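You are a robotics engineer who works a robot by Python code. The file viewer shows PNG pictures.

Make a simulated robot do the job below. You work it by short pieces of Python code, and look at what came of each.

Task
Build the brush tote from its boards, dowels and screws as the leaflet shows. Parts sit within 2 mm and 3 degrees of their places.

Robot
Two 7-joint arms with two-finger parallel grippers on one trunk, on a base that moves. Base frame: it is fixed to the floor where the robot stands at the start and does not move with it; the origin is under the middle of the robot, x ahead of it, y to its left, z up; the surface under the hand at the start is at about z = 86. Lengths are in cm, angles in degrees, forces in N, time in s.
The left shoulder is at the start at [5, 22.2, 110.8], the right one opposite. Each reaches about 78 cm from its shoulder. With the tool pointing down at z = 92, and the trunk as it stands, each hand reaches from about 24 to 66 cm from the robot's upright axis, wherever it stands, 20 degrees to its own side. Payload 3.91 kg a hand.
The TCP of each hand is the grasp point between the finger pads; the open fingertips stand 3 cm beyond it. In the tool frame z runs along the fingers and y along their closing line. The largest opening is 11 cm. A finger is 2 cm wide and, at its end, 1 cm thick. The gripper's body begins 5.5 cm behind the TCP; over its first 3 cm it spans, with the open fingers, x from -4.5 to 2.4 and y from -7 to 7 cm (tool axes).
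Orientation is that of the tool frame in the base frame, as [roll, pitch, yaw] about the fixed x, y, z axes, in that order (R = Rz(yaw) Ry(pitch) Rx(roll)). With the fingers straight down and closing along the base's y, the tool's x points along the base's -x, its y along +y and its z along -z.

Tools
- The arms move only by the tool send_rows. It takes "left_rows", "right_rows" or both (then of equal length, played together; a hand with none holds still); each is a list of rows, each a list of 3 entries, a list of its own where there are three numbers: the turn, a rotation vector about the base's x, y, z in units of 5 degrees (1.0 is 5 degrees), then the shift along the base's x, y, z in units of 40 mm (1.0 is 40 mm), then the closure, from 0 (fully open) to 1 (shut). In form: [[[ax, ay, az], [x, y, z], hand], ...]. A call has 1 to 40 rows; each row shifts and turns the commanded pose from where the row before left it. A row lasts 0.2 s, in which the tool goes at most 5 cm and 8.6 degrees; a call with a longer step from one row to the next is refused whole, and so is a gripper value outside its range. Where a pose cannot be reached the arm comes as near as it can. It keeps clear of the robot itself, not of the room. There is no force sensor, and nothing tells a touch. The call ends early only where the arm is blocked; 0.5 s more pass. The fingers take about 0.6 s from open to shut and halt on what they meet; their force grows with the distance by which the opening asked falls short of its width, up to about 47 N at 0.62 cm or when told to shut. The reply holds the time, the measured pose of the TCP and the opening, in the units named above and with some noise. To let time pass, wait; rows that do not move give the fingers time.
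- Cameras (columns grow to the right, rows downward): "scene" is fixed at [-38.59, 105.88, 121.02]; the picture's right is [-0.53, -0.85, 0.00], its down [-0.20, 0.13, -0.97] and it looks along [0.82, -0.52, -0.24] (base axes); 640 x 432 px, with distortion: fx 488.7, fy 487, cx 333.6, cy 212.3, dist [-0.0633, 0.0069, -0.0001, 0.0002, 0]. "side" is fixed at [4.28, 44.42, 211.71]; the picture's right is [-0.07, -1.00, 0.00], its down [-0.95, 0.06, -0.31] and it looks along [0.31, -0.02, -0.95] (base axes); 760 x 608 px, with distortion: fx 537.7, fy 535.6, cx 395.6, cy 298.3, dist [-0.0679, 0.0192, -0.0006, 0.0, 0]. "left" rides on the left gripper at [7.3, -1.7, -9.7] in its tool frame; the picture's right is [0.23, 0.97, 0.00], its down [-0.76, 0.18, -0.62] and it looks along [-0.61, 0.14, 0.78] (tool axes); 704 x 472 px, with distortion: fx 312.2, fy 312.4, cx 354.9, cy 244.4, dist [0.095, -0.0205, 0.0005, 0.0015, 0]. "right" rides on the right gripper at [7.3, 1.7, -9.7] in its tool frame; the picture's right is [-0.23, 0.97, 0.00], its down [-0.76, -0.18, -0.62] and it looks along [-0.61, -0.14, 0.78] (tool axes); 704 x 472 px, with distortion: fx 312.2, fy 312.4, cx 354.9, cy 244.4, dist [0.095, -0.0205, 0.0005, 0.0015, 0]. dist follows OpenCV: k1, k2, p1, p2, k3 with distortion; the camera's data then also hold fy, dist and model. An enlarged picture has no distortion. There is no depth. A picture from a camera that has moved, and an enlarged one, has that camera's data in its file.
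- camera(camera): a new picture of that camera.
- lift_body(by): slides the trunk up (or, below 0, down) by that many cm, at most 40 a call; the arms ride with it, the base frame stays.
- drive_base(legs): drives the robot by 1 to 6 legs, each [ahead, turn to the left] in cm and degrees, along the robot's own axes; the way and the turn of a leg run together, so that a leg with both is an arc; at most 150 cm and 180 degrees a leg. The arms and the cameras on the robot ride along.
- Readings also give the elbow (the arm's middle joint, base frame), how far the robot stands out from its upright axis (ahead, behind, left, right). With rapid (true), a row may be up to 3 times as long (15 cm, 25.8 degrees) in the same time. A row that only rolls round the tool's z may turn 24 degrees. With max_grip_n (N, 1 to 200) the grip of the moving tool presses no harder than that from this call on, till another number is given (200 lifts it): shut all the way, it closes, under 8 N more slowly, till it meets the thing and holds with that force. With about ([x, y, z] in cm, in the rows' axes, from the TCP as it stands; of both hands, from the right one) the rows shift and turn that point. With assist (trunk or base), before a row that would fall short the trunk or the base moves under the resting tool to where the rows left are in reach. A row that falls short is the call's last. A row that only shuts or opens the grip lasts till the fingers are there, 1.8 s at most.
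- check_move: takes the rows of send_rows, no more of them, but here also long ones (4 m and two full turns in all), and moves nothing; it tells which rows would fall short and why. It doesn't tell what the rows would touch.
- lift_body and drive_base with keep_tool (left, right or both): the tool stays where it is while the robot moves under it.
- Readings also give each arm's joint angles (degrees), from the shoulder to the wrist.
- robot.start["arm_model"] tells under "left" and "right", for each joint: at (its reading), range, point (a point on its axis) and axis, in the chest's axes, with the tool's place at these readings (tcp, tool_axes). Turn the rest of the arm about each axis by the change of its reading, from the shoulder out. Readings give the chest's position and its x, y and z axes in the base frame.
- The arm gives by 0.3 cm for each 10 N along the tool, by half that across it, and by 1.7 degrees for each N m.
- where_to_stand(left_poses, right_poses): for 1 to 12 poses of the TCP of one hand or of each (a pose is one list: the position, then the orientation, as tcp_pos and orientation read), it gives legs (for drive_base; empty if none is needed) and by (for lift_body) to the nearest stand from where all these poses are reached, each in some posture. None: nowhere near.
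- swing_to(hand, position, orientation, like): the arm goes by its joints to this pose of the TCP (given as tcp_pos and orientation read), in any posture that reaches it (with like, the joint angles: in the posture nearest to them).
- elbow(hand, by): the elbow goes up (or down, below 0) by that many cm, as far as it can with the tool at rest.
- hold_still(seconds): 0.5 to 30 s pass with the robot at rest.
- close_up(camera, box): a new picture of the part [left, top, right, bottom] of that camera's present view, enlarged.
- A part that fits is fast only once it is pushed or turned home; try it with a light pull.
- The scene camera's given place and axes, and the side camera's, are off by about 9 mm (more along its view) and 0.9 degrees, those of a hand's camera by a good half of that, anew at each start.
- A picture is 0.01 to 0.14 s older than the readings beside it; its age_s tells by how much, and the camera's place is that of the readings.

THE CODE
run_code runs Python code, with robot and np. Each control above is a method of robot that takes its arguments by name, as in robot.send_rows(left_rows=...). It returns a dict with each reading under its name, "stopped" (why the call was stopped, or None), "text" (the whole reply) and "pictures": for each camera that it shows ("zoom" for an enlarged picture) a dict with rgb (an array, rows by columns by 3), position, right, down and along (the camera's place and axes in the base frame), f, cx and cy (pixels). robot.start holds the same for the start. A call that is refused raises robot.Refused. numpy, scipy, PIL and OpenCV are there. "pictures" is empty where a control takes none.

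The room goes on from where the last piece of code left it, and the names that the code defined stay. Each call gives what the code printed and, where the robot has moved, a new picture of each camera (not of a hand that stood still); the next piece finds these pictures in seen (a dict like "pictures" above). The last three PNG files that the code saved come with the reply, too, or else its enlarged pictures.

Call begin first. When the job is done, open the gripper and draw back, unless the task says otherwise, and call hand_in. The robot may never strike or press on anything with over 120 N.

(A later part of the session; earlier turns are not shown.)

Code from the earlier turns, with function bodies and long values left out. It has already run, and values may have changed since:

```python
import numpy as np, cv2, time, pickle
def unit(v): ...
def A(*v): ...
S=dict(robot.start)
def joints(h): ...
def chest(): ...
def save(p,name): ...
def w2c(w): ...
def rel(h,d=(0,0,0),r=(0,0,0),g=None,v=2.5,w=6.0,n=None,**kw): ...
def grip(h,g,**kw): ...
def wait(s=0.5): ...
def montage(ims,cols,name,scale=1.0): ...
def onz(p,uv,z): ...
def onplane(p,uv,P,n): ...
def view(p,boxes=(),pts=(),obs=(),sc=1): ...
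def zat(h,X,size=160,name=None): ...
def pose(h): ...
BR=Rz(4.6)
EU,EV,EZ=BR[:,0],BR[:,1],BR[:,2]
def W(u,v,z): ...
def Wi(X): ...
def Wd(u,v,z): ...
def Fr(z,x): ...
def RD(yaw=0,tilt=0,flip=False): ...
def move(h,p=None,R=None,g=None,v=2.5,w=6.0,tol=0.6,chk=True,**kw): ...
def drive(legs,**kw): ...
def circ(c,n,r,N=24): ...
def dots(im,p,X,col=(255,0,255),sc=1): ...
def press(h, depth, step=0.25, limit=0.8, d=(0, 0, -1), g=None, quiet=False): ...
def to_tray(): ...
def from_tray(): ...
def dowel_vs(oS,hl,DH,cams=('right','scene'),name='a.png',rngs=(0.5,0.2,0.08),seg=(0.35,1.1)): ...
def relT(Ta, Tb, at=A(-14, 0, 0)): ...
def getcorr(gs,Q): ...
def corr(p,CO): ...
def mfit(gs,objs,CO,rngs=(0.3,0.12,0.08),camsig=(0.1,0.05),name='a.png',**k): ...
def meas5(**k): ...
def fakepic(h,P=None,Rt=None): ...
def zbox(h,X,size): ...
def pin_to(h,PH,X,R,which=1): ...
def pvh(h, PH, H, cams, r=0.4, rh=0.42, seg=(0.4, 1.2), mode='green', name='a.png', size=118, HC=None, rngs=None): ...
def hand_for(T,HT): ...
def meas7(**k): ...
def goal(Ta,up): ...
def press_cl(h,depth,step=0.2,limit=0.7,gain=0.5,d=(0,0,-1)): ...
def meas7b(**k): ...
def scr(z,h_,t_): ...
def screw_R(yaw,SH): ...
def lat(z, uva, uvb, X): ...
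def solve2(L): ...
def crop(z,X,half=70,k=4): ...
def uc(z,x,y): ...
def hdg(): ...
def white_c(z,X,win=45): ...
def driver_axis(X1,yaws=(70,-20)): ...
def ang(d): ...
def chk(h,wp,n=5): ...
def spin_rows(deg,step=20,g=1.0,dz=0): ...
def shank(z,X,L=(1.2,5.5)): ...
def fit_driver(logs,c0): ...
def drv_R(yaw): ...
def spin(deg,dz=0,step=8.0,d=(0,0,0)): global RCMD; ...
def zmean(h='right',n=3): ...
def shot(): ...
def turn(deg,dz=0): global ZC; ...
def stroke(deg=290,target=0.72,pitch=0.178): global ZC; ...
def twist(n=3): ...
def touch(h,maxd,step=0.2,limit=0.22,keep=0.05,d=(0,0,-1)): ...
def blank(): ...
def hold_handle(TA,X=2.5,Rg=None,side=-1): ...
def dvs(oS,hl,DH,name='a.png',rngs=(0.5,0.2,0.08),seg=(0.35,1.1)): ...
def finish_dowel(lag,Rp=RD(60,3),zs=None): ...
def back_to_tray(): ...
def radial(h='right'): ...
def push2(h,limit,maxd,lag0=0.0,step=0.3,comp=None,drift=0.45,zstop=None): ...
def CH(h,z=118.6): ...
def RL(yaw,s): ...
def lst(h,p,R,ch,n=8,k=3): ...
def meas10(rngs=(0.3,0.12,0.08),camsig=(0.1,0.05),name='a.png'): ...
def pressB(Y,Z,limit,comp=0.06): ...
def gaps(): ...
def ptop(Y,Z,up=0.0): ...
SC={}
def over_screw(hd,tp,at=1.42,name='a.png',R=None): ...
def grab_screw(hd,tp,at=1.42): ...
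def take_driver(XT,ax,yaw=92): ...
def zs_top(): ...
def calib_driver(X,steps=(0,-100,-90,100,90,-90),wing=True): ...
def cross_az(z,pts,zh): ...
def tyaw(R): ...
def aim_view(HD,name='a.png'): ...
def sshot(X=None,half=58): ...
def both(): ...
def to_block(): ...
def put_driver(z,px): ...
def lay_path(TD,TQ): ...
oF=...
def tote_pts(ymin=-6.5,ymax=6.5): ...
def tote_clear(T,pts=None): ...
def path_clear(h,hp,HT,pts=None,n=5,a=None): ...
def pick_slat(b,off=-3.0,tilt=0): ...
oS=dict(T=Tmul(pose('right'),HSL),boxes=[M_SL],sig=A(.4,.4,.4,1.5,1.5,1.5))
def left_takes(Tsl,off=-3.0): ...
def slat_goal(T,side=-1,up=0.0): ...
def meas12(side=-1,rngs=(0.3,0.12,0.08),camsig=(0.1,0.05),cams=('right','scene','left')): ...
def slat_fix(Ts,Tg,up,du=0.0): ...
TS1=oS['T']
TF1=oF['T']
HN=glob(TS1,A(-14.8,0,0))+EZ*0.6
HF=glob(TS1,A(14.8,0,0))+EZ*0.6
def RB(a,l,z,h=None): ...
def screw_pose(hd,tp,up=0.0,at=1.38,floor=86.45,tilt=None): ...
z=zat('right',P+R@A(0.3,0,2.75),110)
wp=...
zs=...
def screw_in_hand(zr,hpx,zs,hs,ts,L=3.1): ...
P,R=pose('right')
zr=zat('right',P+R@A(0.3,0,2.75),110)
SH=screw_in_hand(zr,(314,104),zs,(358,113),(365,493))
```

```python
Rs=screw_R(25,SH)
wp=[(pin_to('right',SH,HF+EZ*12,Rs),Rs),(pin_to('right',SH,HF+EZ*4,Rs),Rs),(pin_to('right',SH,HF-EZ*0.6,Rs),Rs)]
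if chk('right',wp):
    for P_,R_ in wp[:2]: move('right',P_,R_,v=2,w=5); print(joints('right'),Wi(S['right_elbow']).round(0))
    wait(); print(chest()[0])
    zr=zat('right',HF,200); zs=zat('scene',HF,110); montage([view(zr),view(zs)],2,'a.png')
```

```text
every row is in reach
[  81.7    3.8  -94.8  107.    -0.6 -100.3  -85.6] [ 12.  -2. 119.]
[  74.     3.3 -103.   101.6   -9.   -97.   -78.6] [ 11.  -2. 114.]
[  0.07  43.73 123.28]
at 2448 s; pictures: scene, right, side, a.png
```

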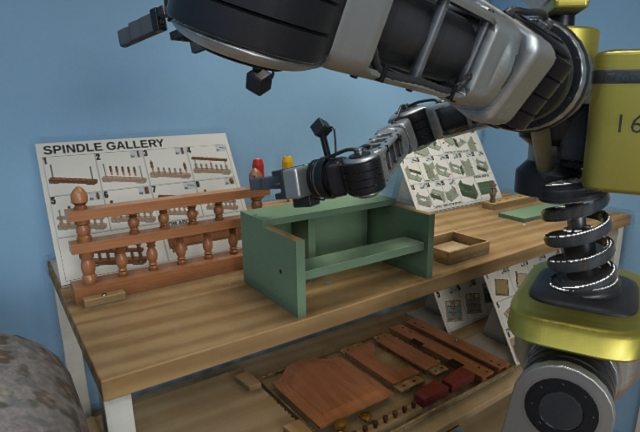

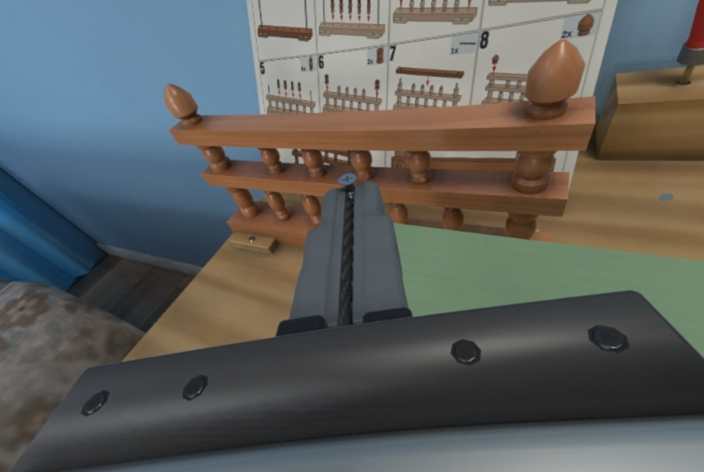

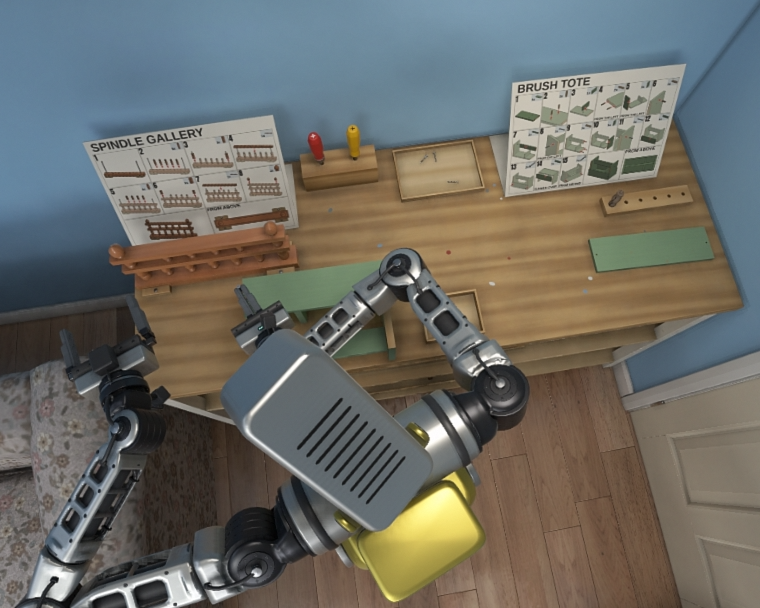

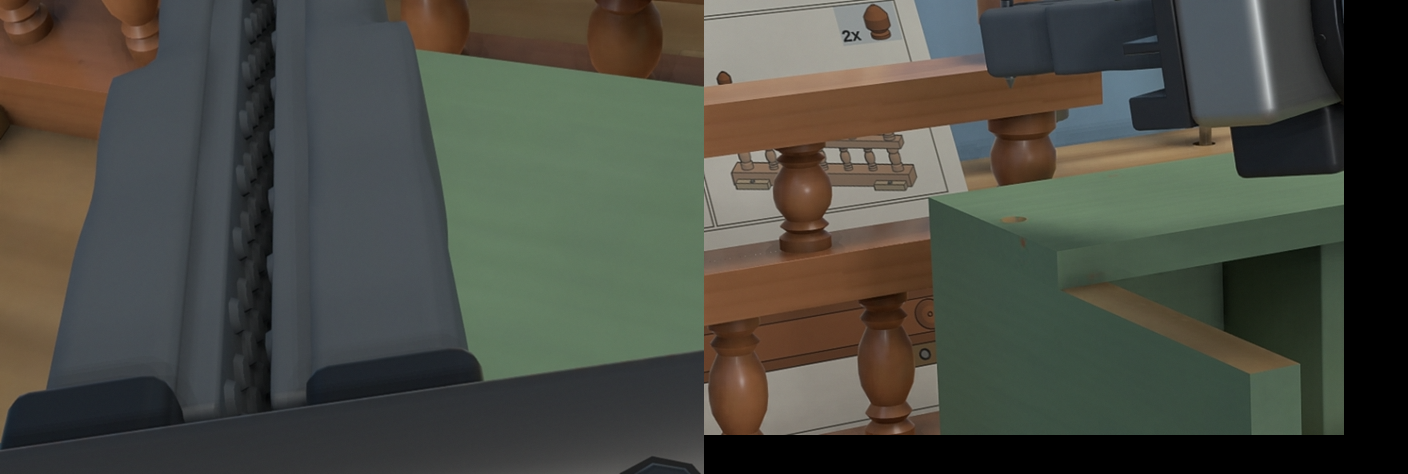

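```python
side=-Rs[:,1] if Rs[:,1]@EV<0 else Rs[:,1]
move('right',pin_to('right',SH,HF+EZ*3.5+side*2.5,Rs),Rs,v=1); wait()
zr=zat('right',HF,90); im=view(zr); dots(im,zr,circ(HF,EZ,0.43)); save(im,'a.png'); print(Wi(zr['o']), BR.T@side)
```

```text
[  5.797  27.649 114.556] [-0.423  0.906 -0.   ]
at 2450 s; pictures: scene, right, side, a.png
```

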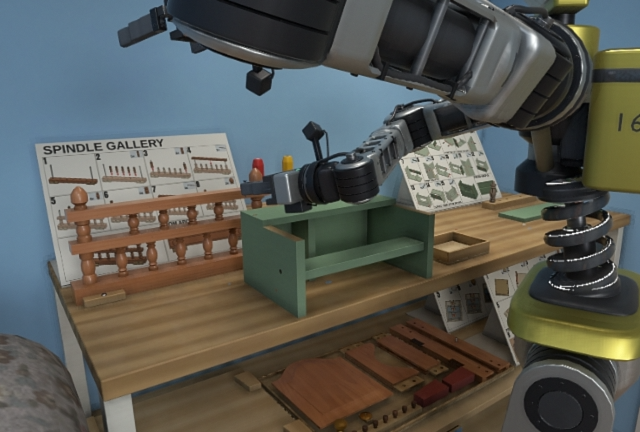

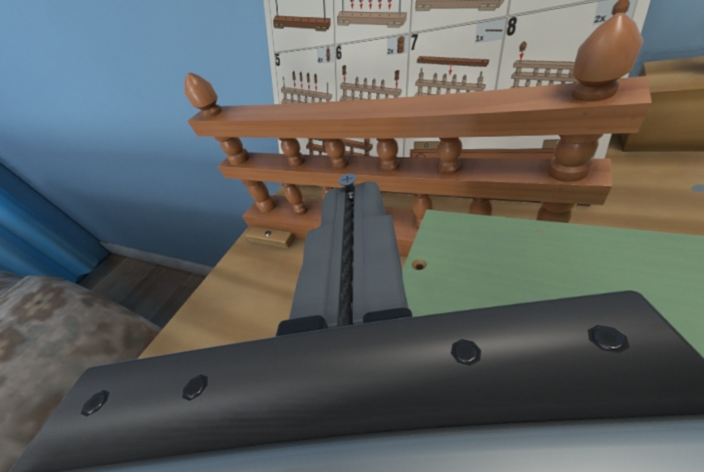

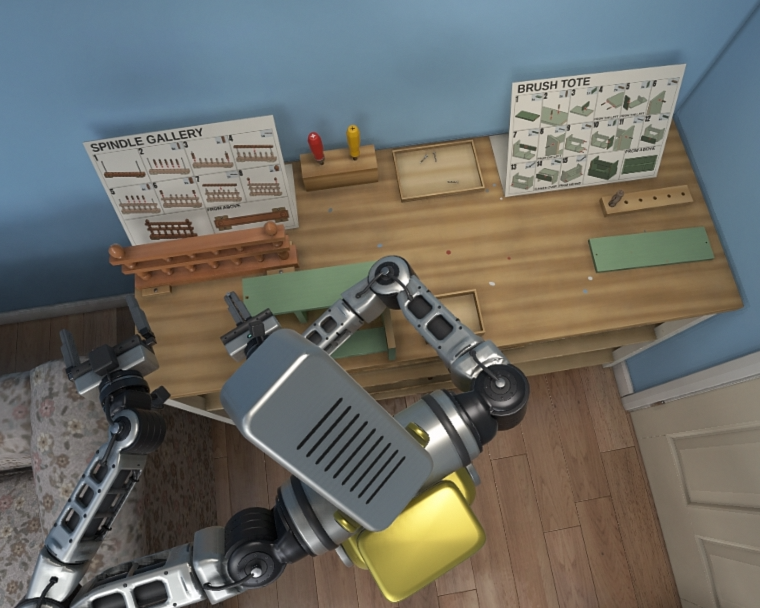

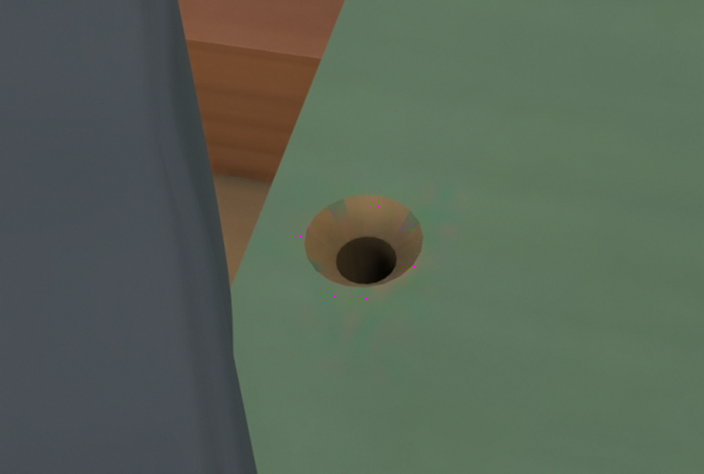

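```python
H=onz(zr,(364,241),HF[2])[0]; print(Wi(H),Wi(HF)); ZR=zr; HPX=(364,241)
move('right',pin_to('right',SH,H+EZ*3.0,Rs),Rs,v=1); move('right',pin_to('right',SH,H+EZ*0.6,Rs),Rs,v=0.8); wait()
def tipw(SH):
    P,R=pose('right'); return P+R@SH[1]
def sview(X,half=80,k=4,name='a.png'):
    global zs
    zs=zat('scene',X,100); save(crop(zs,X,half,k),name); return zs
print(Wi(tipw(SH)),joints('right'))
zs=zat('scene',H,100); zw=zat('scene',H+Wd(-6,-3,0),160); montage([crop(zs,H+EZ*0.5,80,4),view(zw)],2,'a.png')
```

```text
[ 16.264  31.754 100.178] [ 16.169  31.783 100.178]
[ 16.306  31.756 100.648] [  71.1    2.4 -106.8   97.6  -11.7  -95.3  -74.8]
at 2453 s; pictures: scene, right, side, a.png
```

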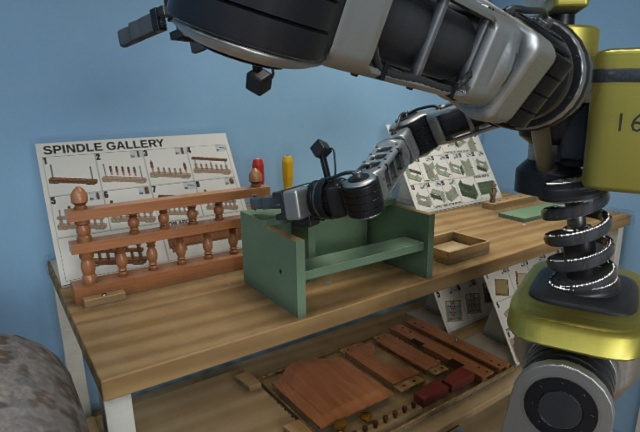

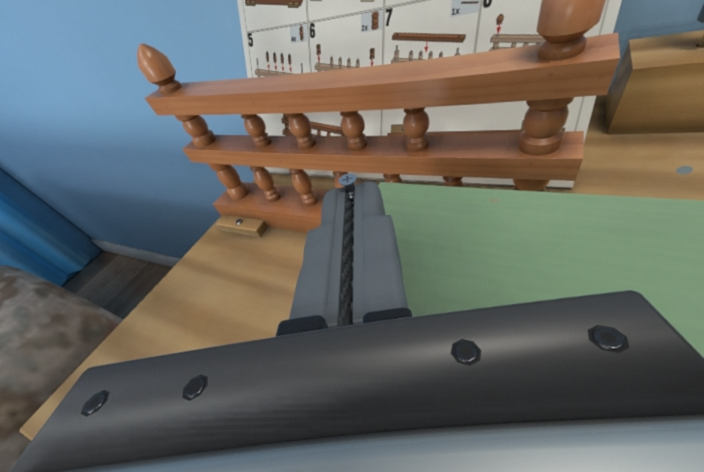

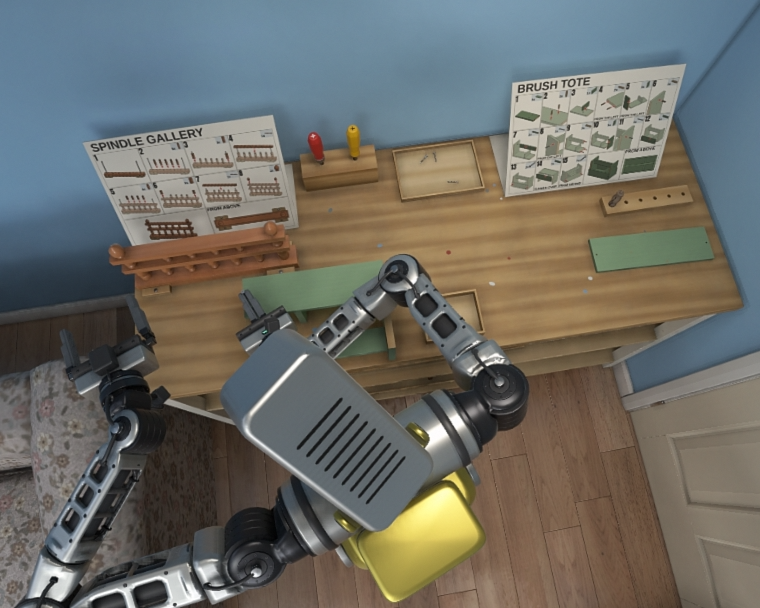

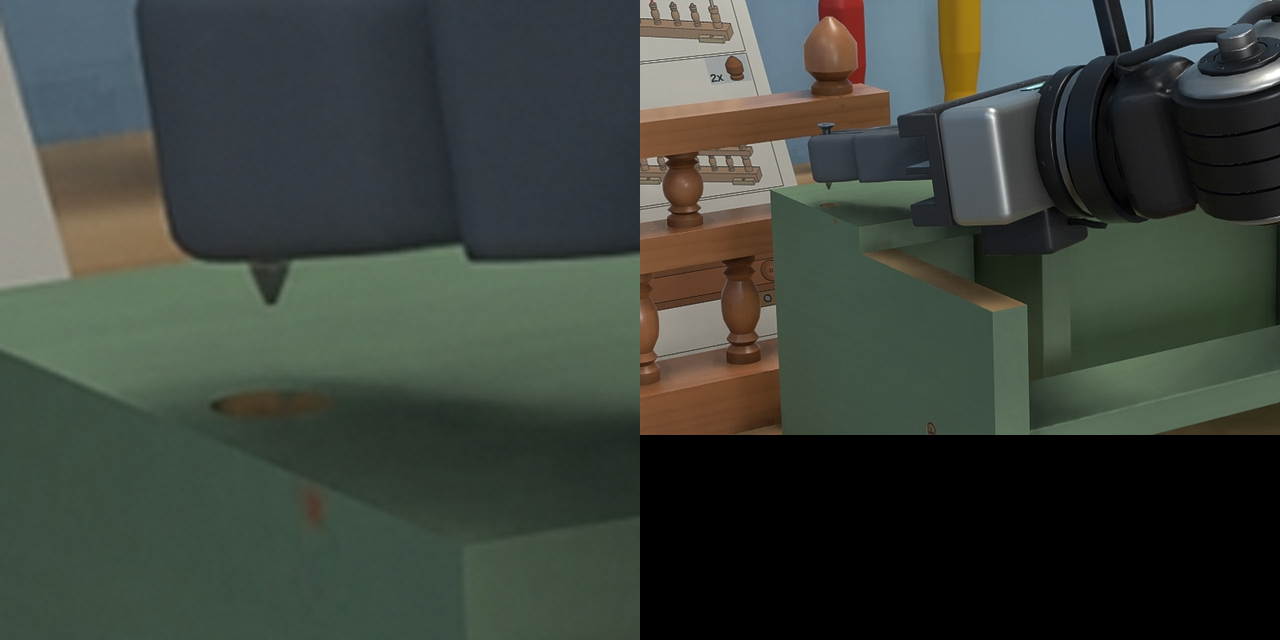

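```python
print(lat(zs,uc(zs,271,304),uc(zs,270,404),H))
press('right',1.1,step=0.22,limit=0.15); wait()
print(Wi(tipw(SH)))
zs=zat('scene',H,100); zw=zat('scene',H+Wd(-6,-3,0),160); montage([crop(zs,H+EZ*0.9,80,4),view(zw)],2,'a.png')
```

```text
(array([ 0.387,  0.922, -0.   ]), np.float64(-0.03836850073053048), np.float64(0.7413069439836448))
press (sent,lag): [(0.22, 0.11), (0.44, 0.02), (0.66, 0.02), (0.88, 0.04), (1.1, -0.09)] side [-0.04 -0.05  0.  ]
[16.242 31.716 99.453]
at 2456 s; pictures: scene, right, side, a.png
```

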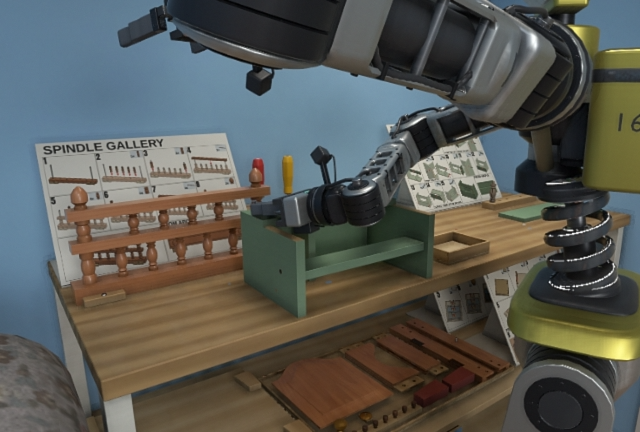

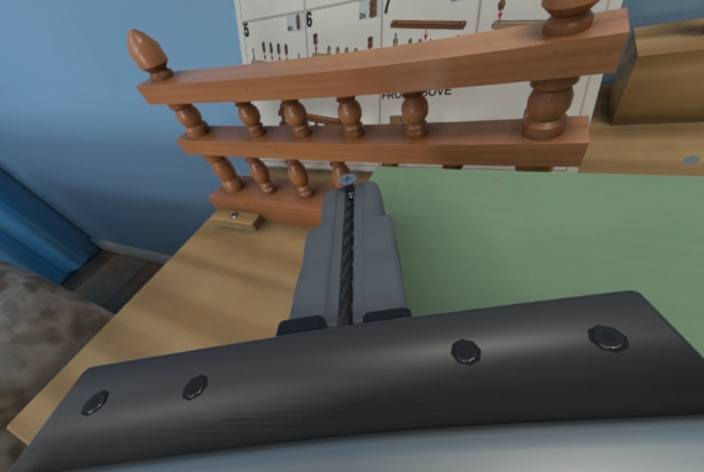

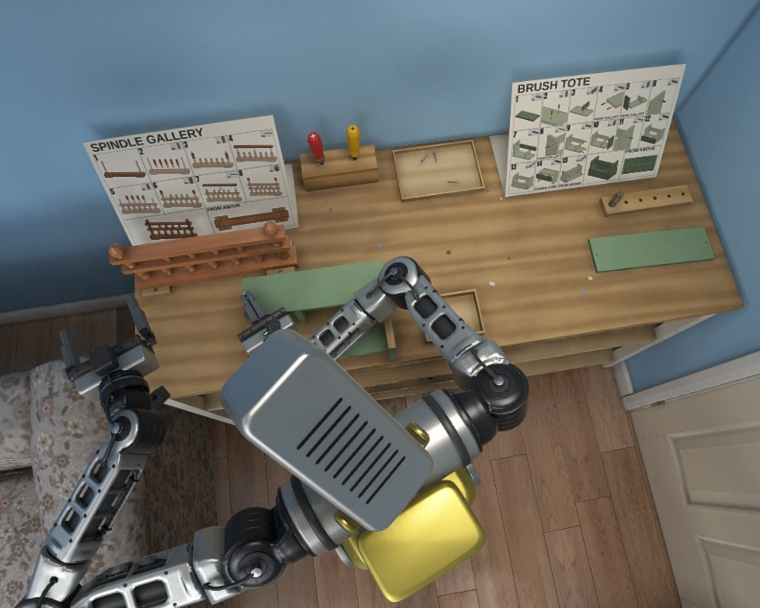

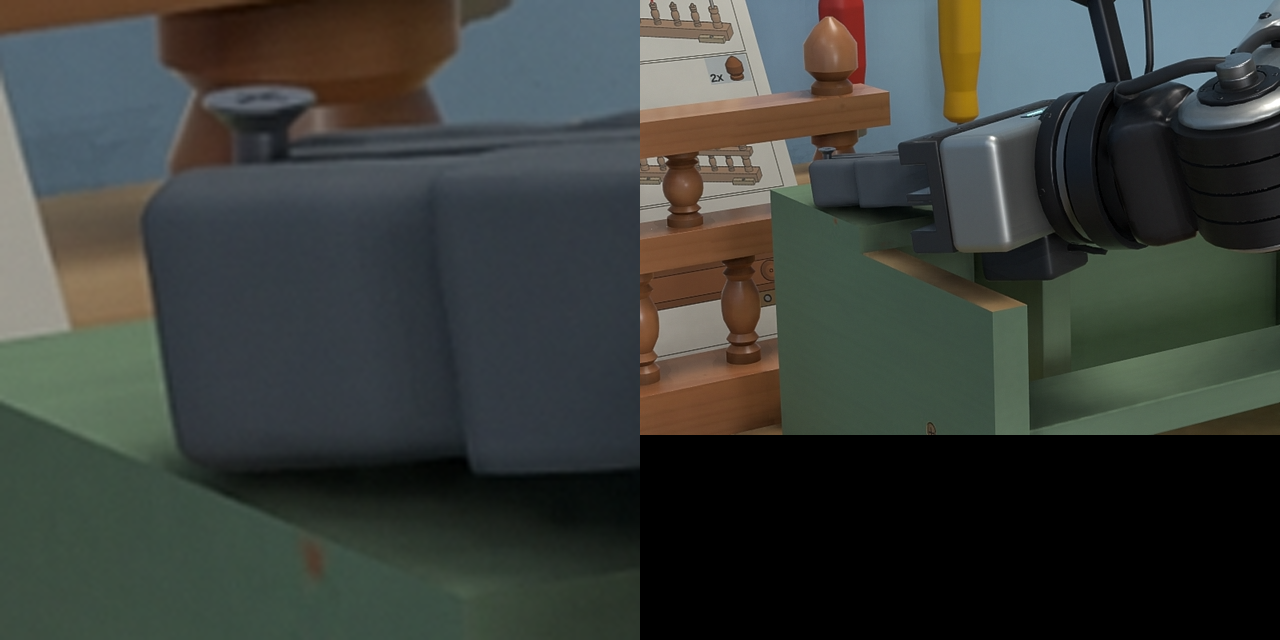

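```python
ims=[]
for w_ in (0.6,1.6):
    grip('right',w2c(w_)); wait(); zr=zat('right',H+EZ*1.8,110); ims.append(view(zr))
zs=zat('scene',H,100); ims.append(crop(zs,H+EZ*0.9,80,4))
montage(ims,2,'a.png')
```

```text
at 2458 s; pictures: scene, right, side, a.png
```

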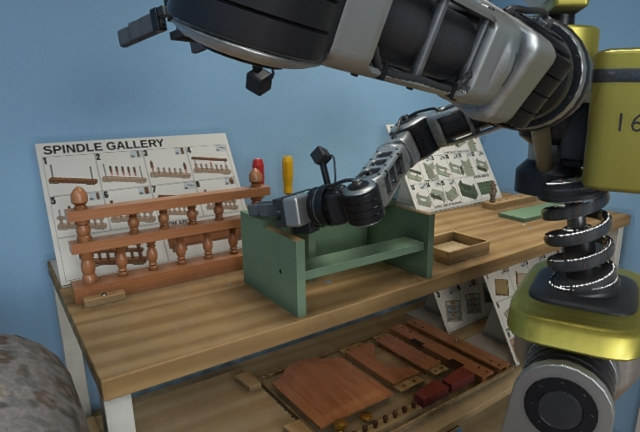

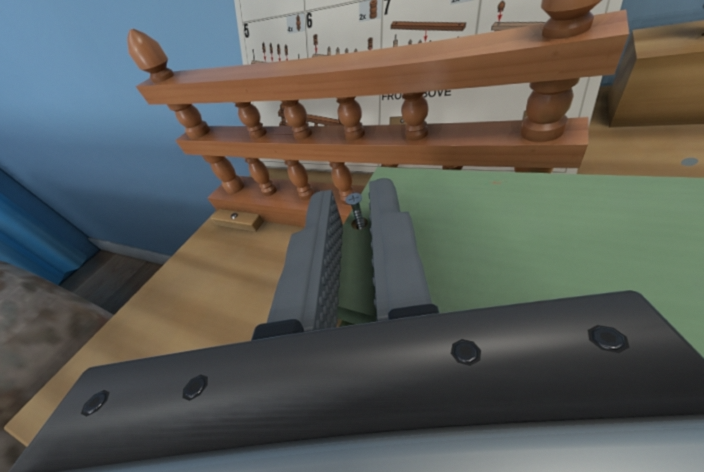

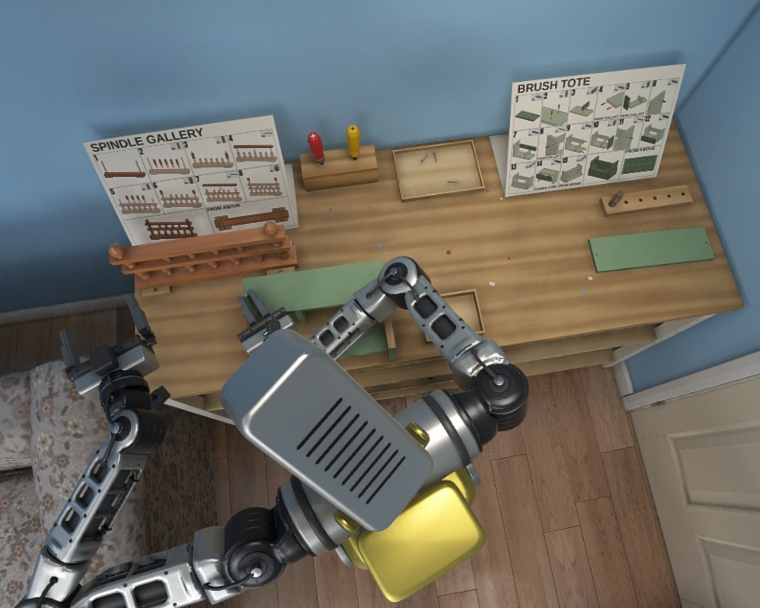

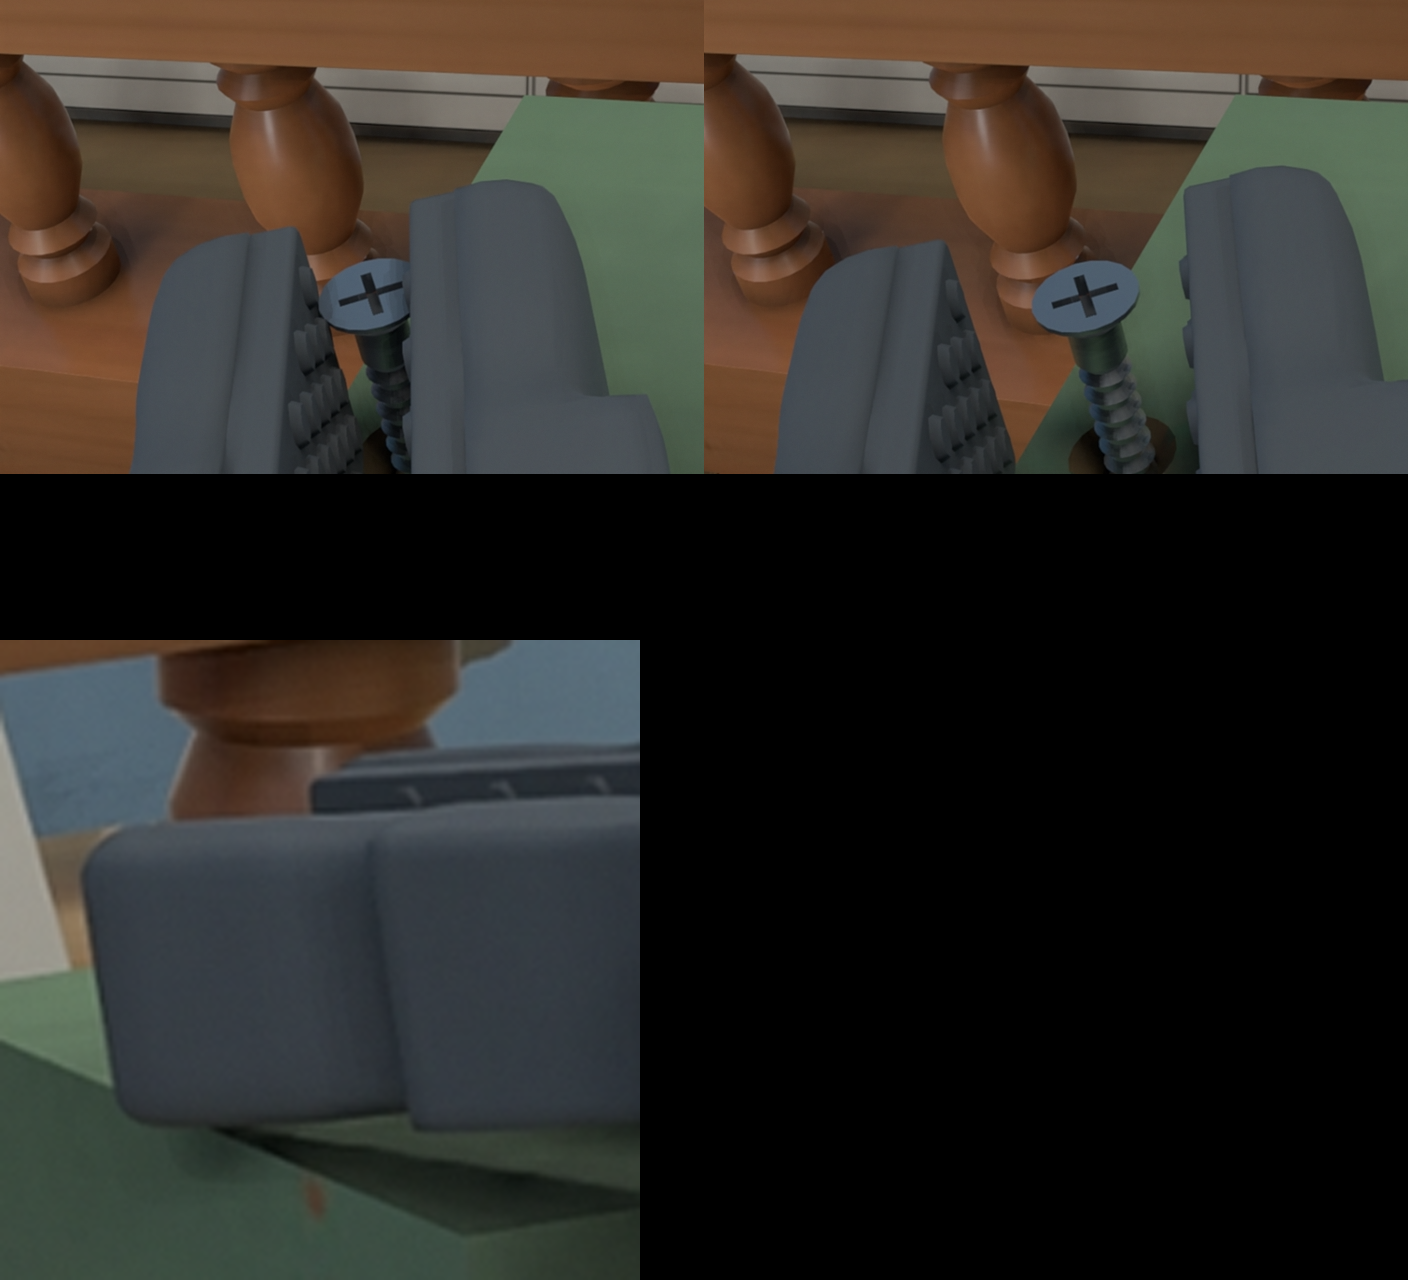

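```python
HFr=H.copy()
rel('right',(0,0,3),v=0.8); move('right',pin_to('right',SH,H+EZ*12,Rs),Rs,v=2); wait()
zs=zat('scene',H,100); im1=crop(zs,H+EZ*0.9,80,4); ZS1=zs
Ts,Tg=meas12(cams=('scene',)); save(im1,'b.png')
```

```text
jfit edges 555 pins 0 holes 0 med 0.005 inl 0.96
near  off [-0.039 -0.054  0.087] turn [-0.18 -0.12 -0.25]
far   off [ 0.092 -0.055 -0.006] turn [-0.18 -0.12 -0.25]
at 2462 s; pictures: scene, right, side, a.png, b.png
```

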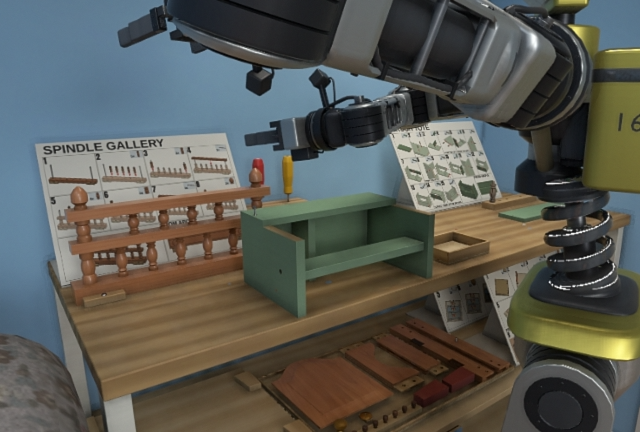

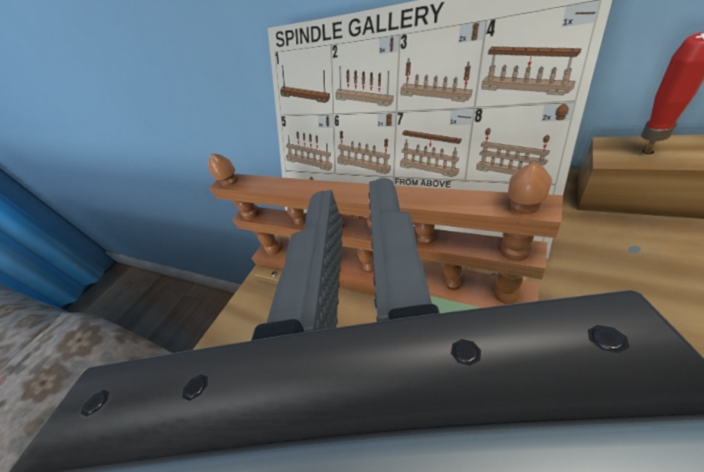

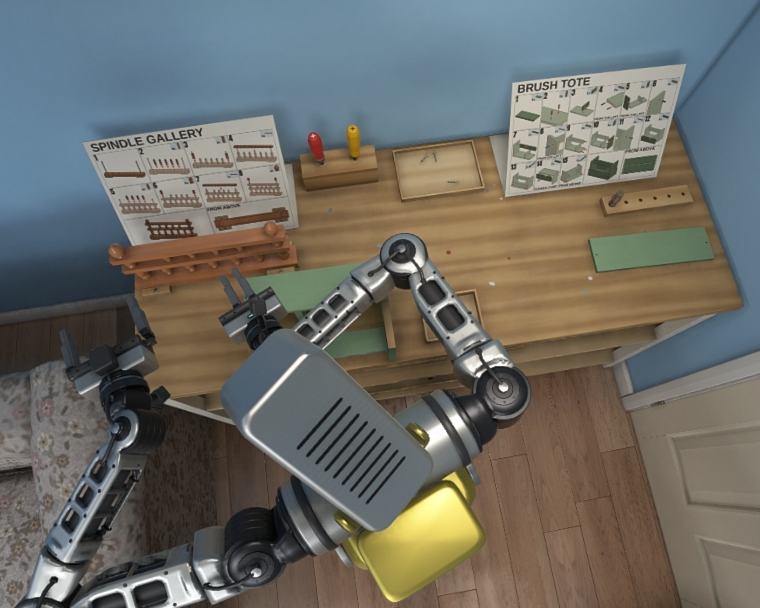

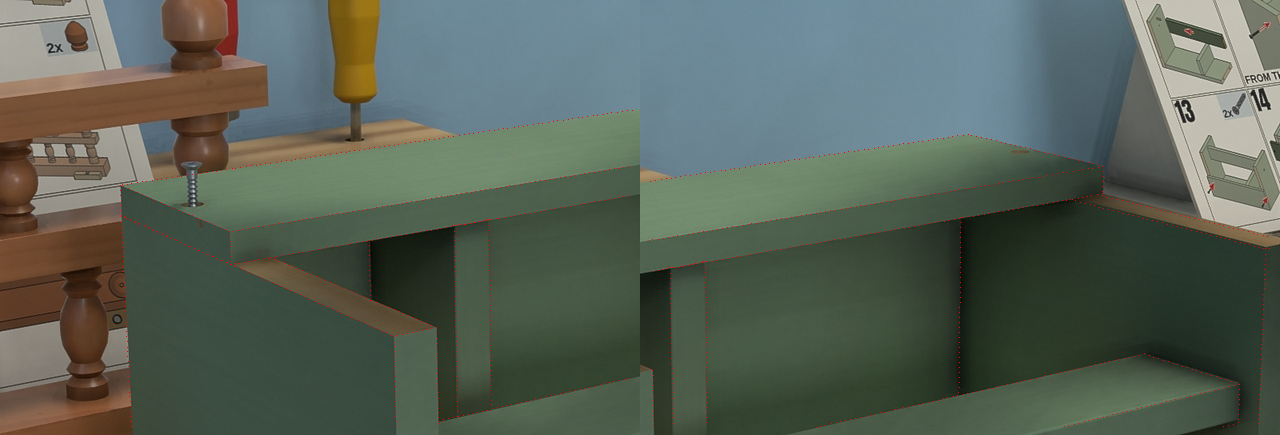

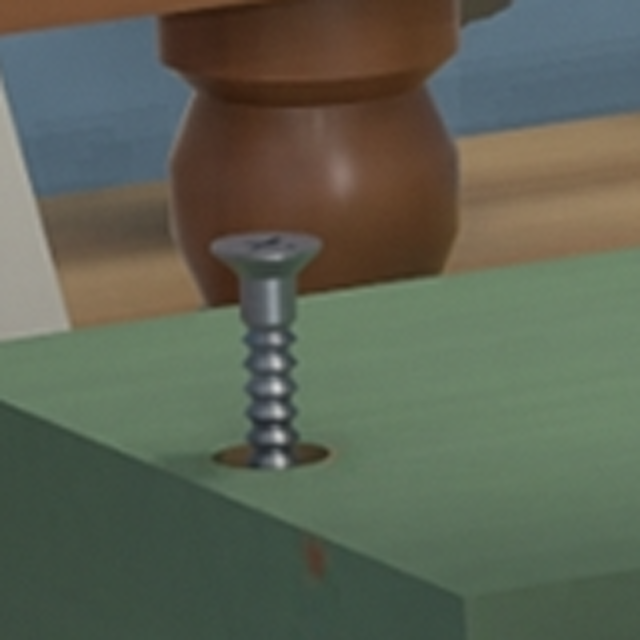

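```python
oF['T']=TF1; oS['T']=TS1
def back_from_far():
    move('right',W(26,22,120),RD(25,83,True),v=3,w=8); wait()
    drive([[0,50-hdg()]],keep_tool='right')
    wp=[(W(32,10,122),Fr((1,1,0),(1,-1,0))),(W(36,0,118),RD(45,70)),(W(38,-10,112),RD(30,20))]
    assert chk('right',wp)
    for P_,R_ in wp: move('right',P_,R_,v=3,w=8)
back_from_far(); print(joints('right'))
wp=[(W(42,-19,103),RD(75,4))]
if chk('right',wp):
    move('right',*wp[0],g=w2c(1.5),v=3,w=8)
    z,P,R=over_screw(*SC[1],at=1.38); print(joints('right'),chest()[0])
```

```text
robot [-28.5   5.9 123.7] 49.699999999999996 None
every row is in reach
[ 54.3 113.8 -56.3  96.1 101.3 -69.    6.4]
every row is in reach
tip - plan [-0.13  0.    1.03]
[ 42.9  80.5 -68.2  33.8 111.3 -69.5 -78.4] [  0.1   43.65 123.16]
at 2482 s; pictures: scene, right, left, side, a.png
```

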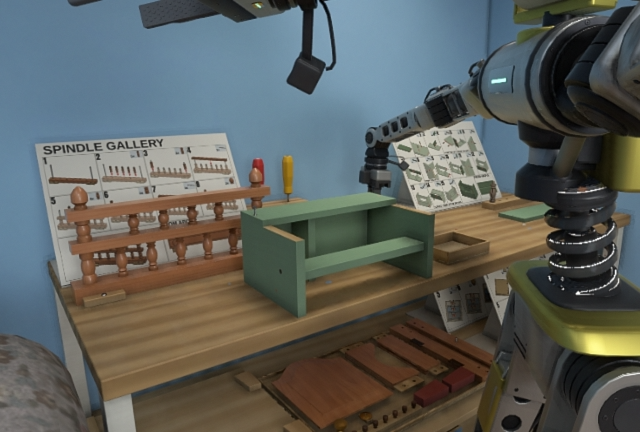

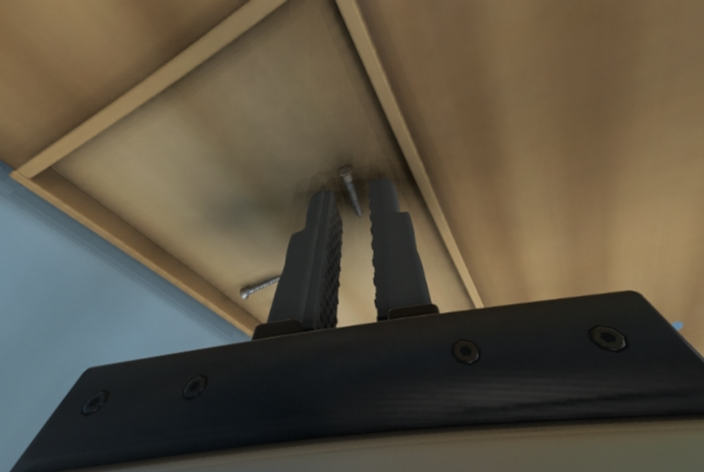

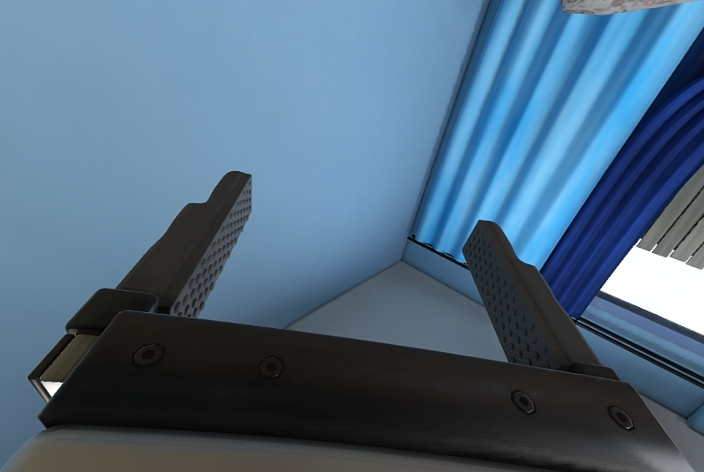

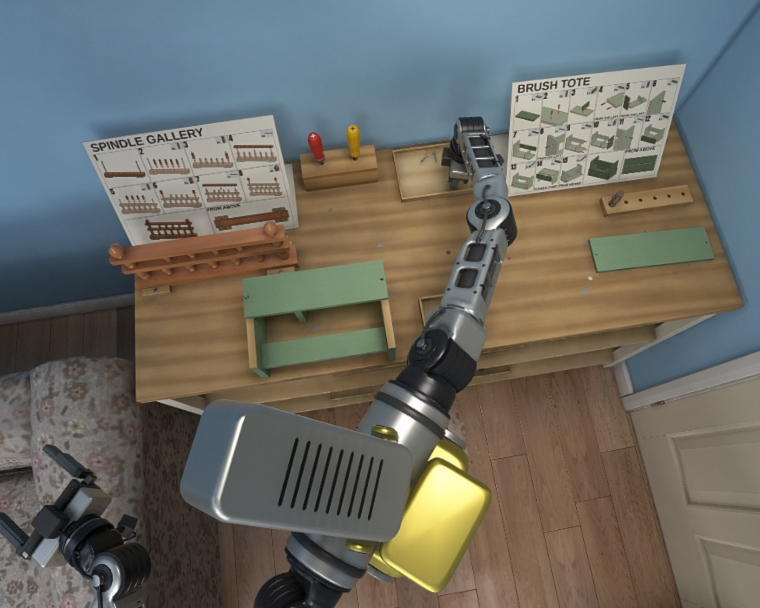

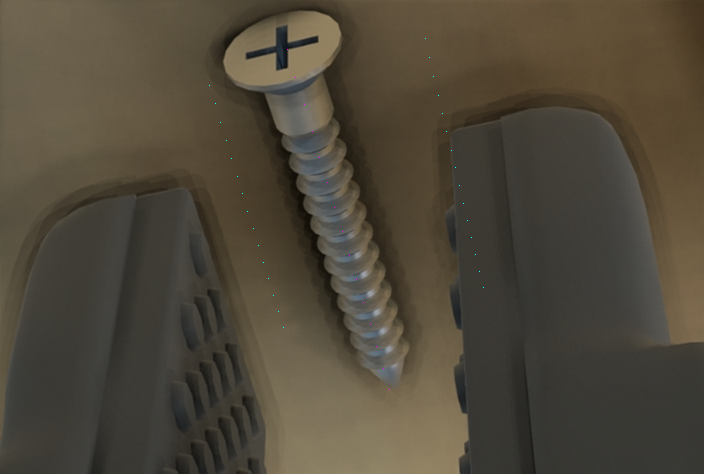

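```python
SC[1]=scr(z,(282,48),(394,387))
zf=grab_screw(*SC[1],at=1.33)
rel('right',(0,0,1.0),v=0.6); rel('right',(0,0,7),v=2); wait(); print(S['right_grip_width'])
P,R=pose('right'); z=zat('right',P+R@A(0.3,0,2.75),110); save(view(z),'a.png')
Rs=screw_R(90,SH)
wpN=[(W(40,-16,106),RD(60,15)),(W(34,-10,112),RD(65,70)),(W(27,-4,114),Fr((0.2,1,-0.1),(1,-0.2,0))),(pin_to('right',SH,HN+Wd(3,-2,12),Rs),Rs),(pin_to('right',SH,HN+EZ*3,Rs),Rs),(pin_to('right',SH,HN-EZ*0.6,Rs),Rs)]
chk('right',wpN)
```

```text
[ 44.53 -22.02  86.82] [ 45.24 -19.03  86.6 ] 3.08
touch: sent 0.75 lag 0.28
floor 86.6 width 0.24
0.24
right hand would fall short: row 18, 19, 20, 21, 22, 23, 24, 25, 26, 27, 28, 29, 30 (row 18: joint 6, 7 at its end (1 is at the shoulder); short by 1.0 cm and 12.0 degrees; another posture of the arm reaches the last pose; with assist the robot looks for a place from which the rows are in reach)
at 2490 s; pictures: scene, right, side, a.png
```

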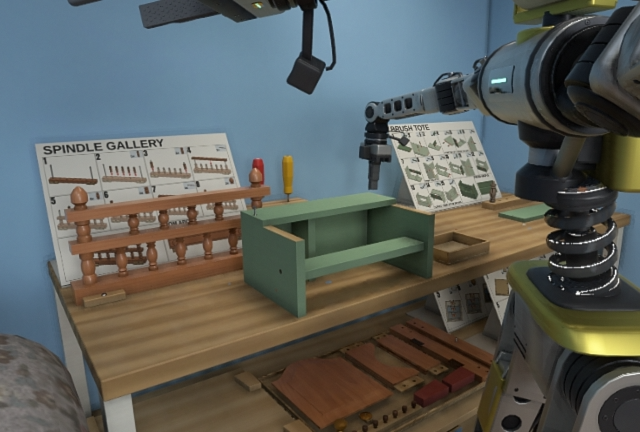

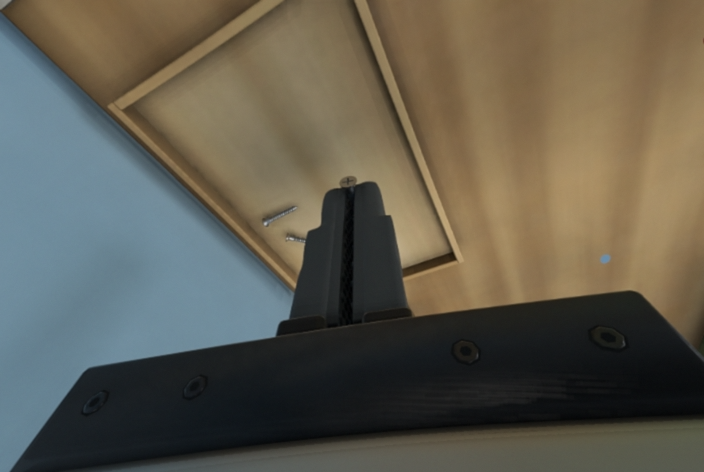

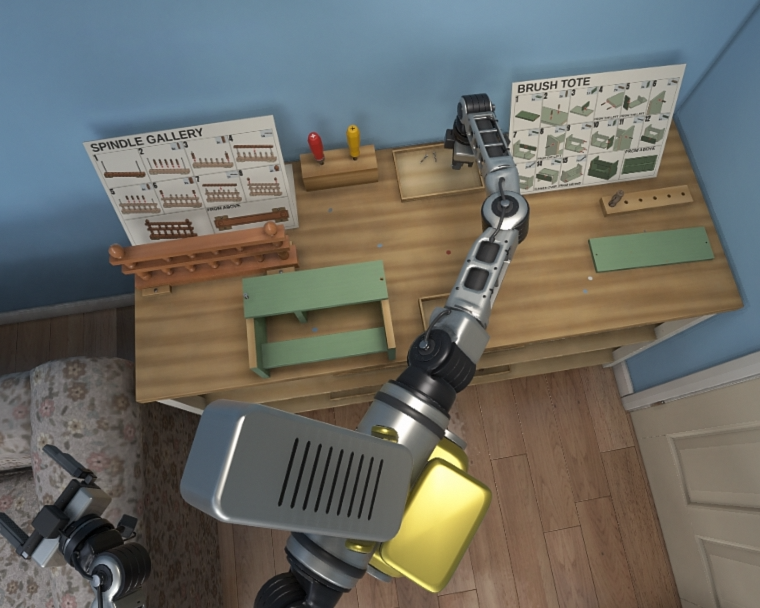

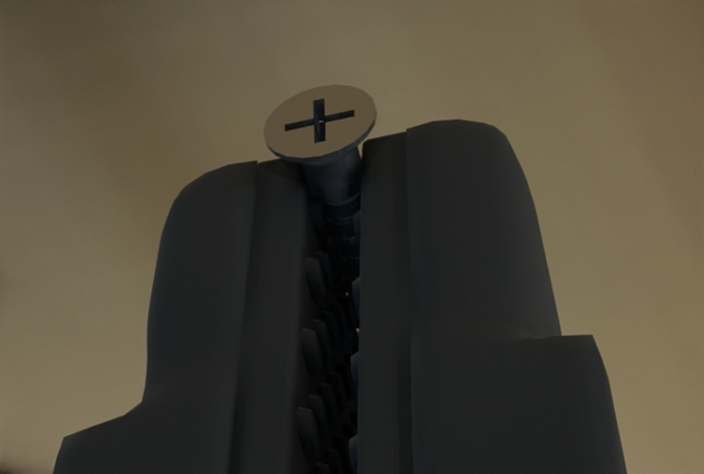

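```python
wpN=[(W(42,-12,104),RD(10,4)),(W(36,-4,112),RD(0,20)),(W(36,0,118),RD(45,70)),(W(32,10,122),Fr((1,1,0),(1,-1,0))),(W(29,9,120),RD(50,85,True)),(W(21,2,116),RD(90,85,True)),(pin_to('right',SH,HN+EZ*3,Rs),Rs),(pin_to('right',SH,HN-EZ*0.6,Rs),Rs)]
if chk('right',wpN):
    for P_,R_ in wpN[:6]: move('right',P_,R_,v=3,w=8); print(joints('right'),Wi(S['right_elbow']).round(0))
    wait(); print(S['right_grip_width'])
    P,R=pose('right'); zs=zat('scene',P+R@A(0,0,2.8),100); zr=zat('right',P+R@A(0.3,0,2.75),110); montage([view(zr),crop(zs,P+R@A(0,0,2.8),80,4)],2,'a.png')
```

```text
every row is in reach
[ 51.3  94.8 -55.7  72.   93.4 -83.   17.7] [ 14. -24. 125.]
[ 53.8 103.6 -48.  105.9  83.  -82.7  55.7] [ 12. -26. 127.]
[ 67.3 124.1 -74.8 120.   90.4 -10.6   8.7] [  2. -32. 129.]
[ 89.  111.4 -91.2 133.   -5.4 -26.1   4.7] [  8. -30. 123.]
[ 59.4 119.9 -72.8 136.8 -29.5 -22.1 -54. ] [  5. -30. 130.]
[ 121.7  137.3 -110.2  121.   -33.4   57.7  -70.8] [ -3. -31. 112.]
0.24
at 2505 s; pictures: scene, right, side, a.png
```

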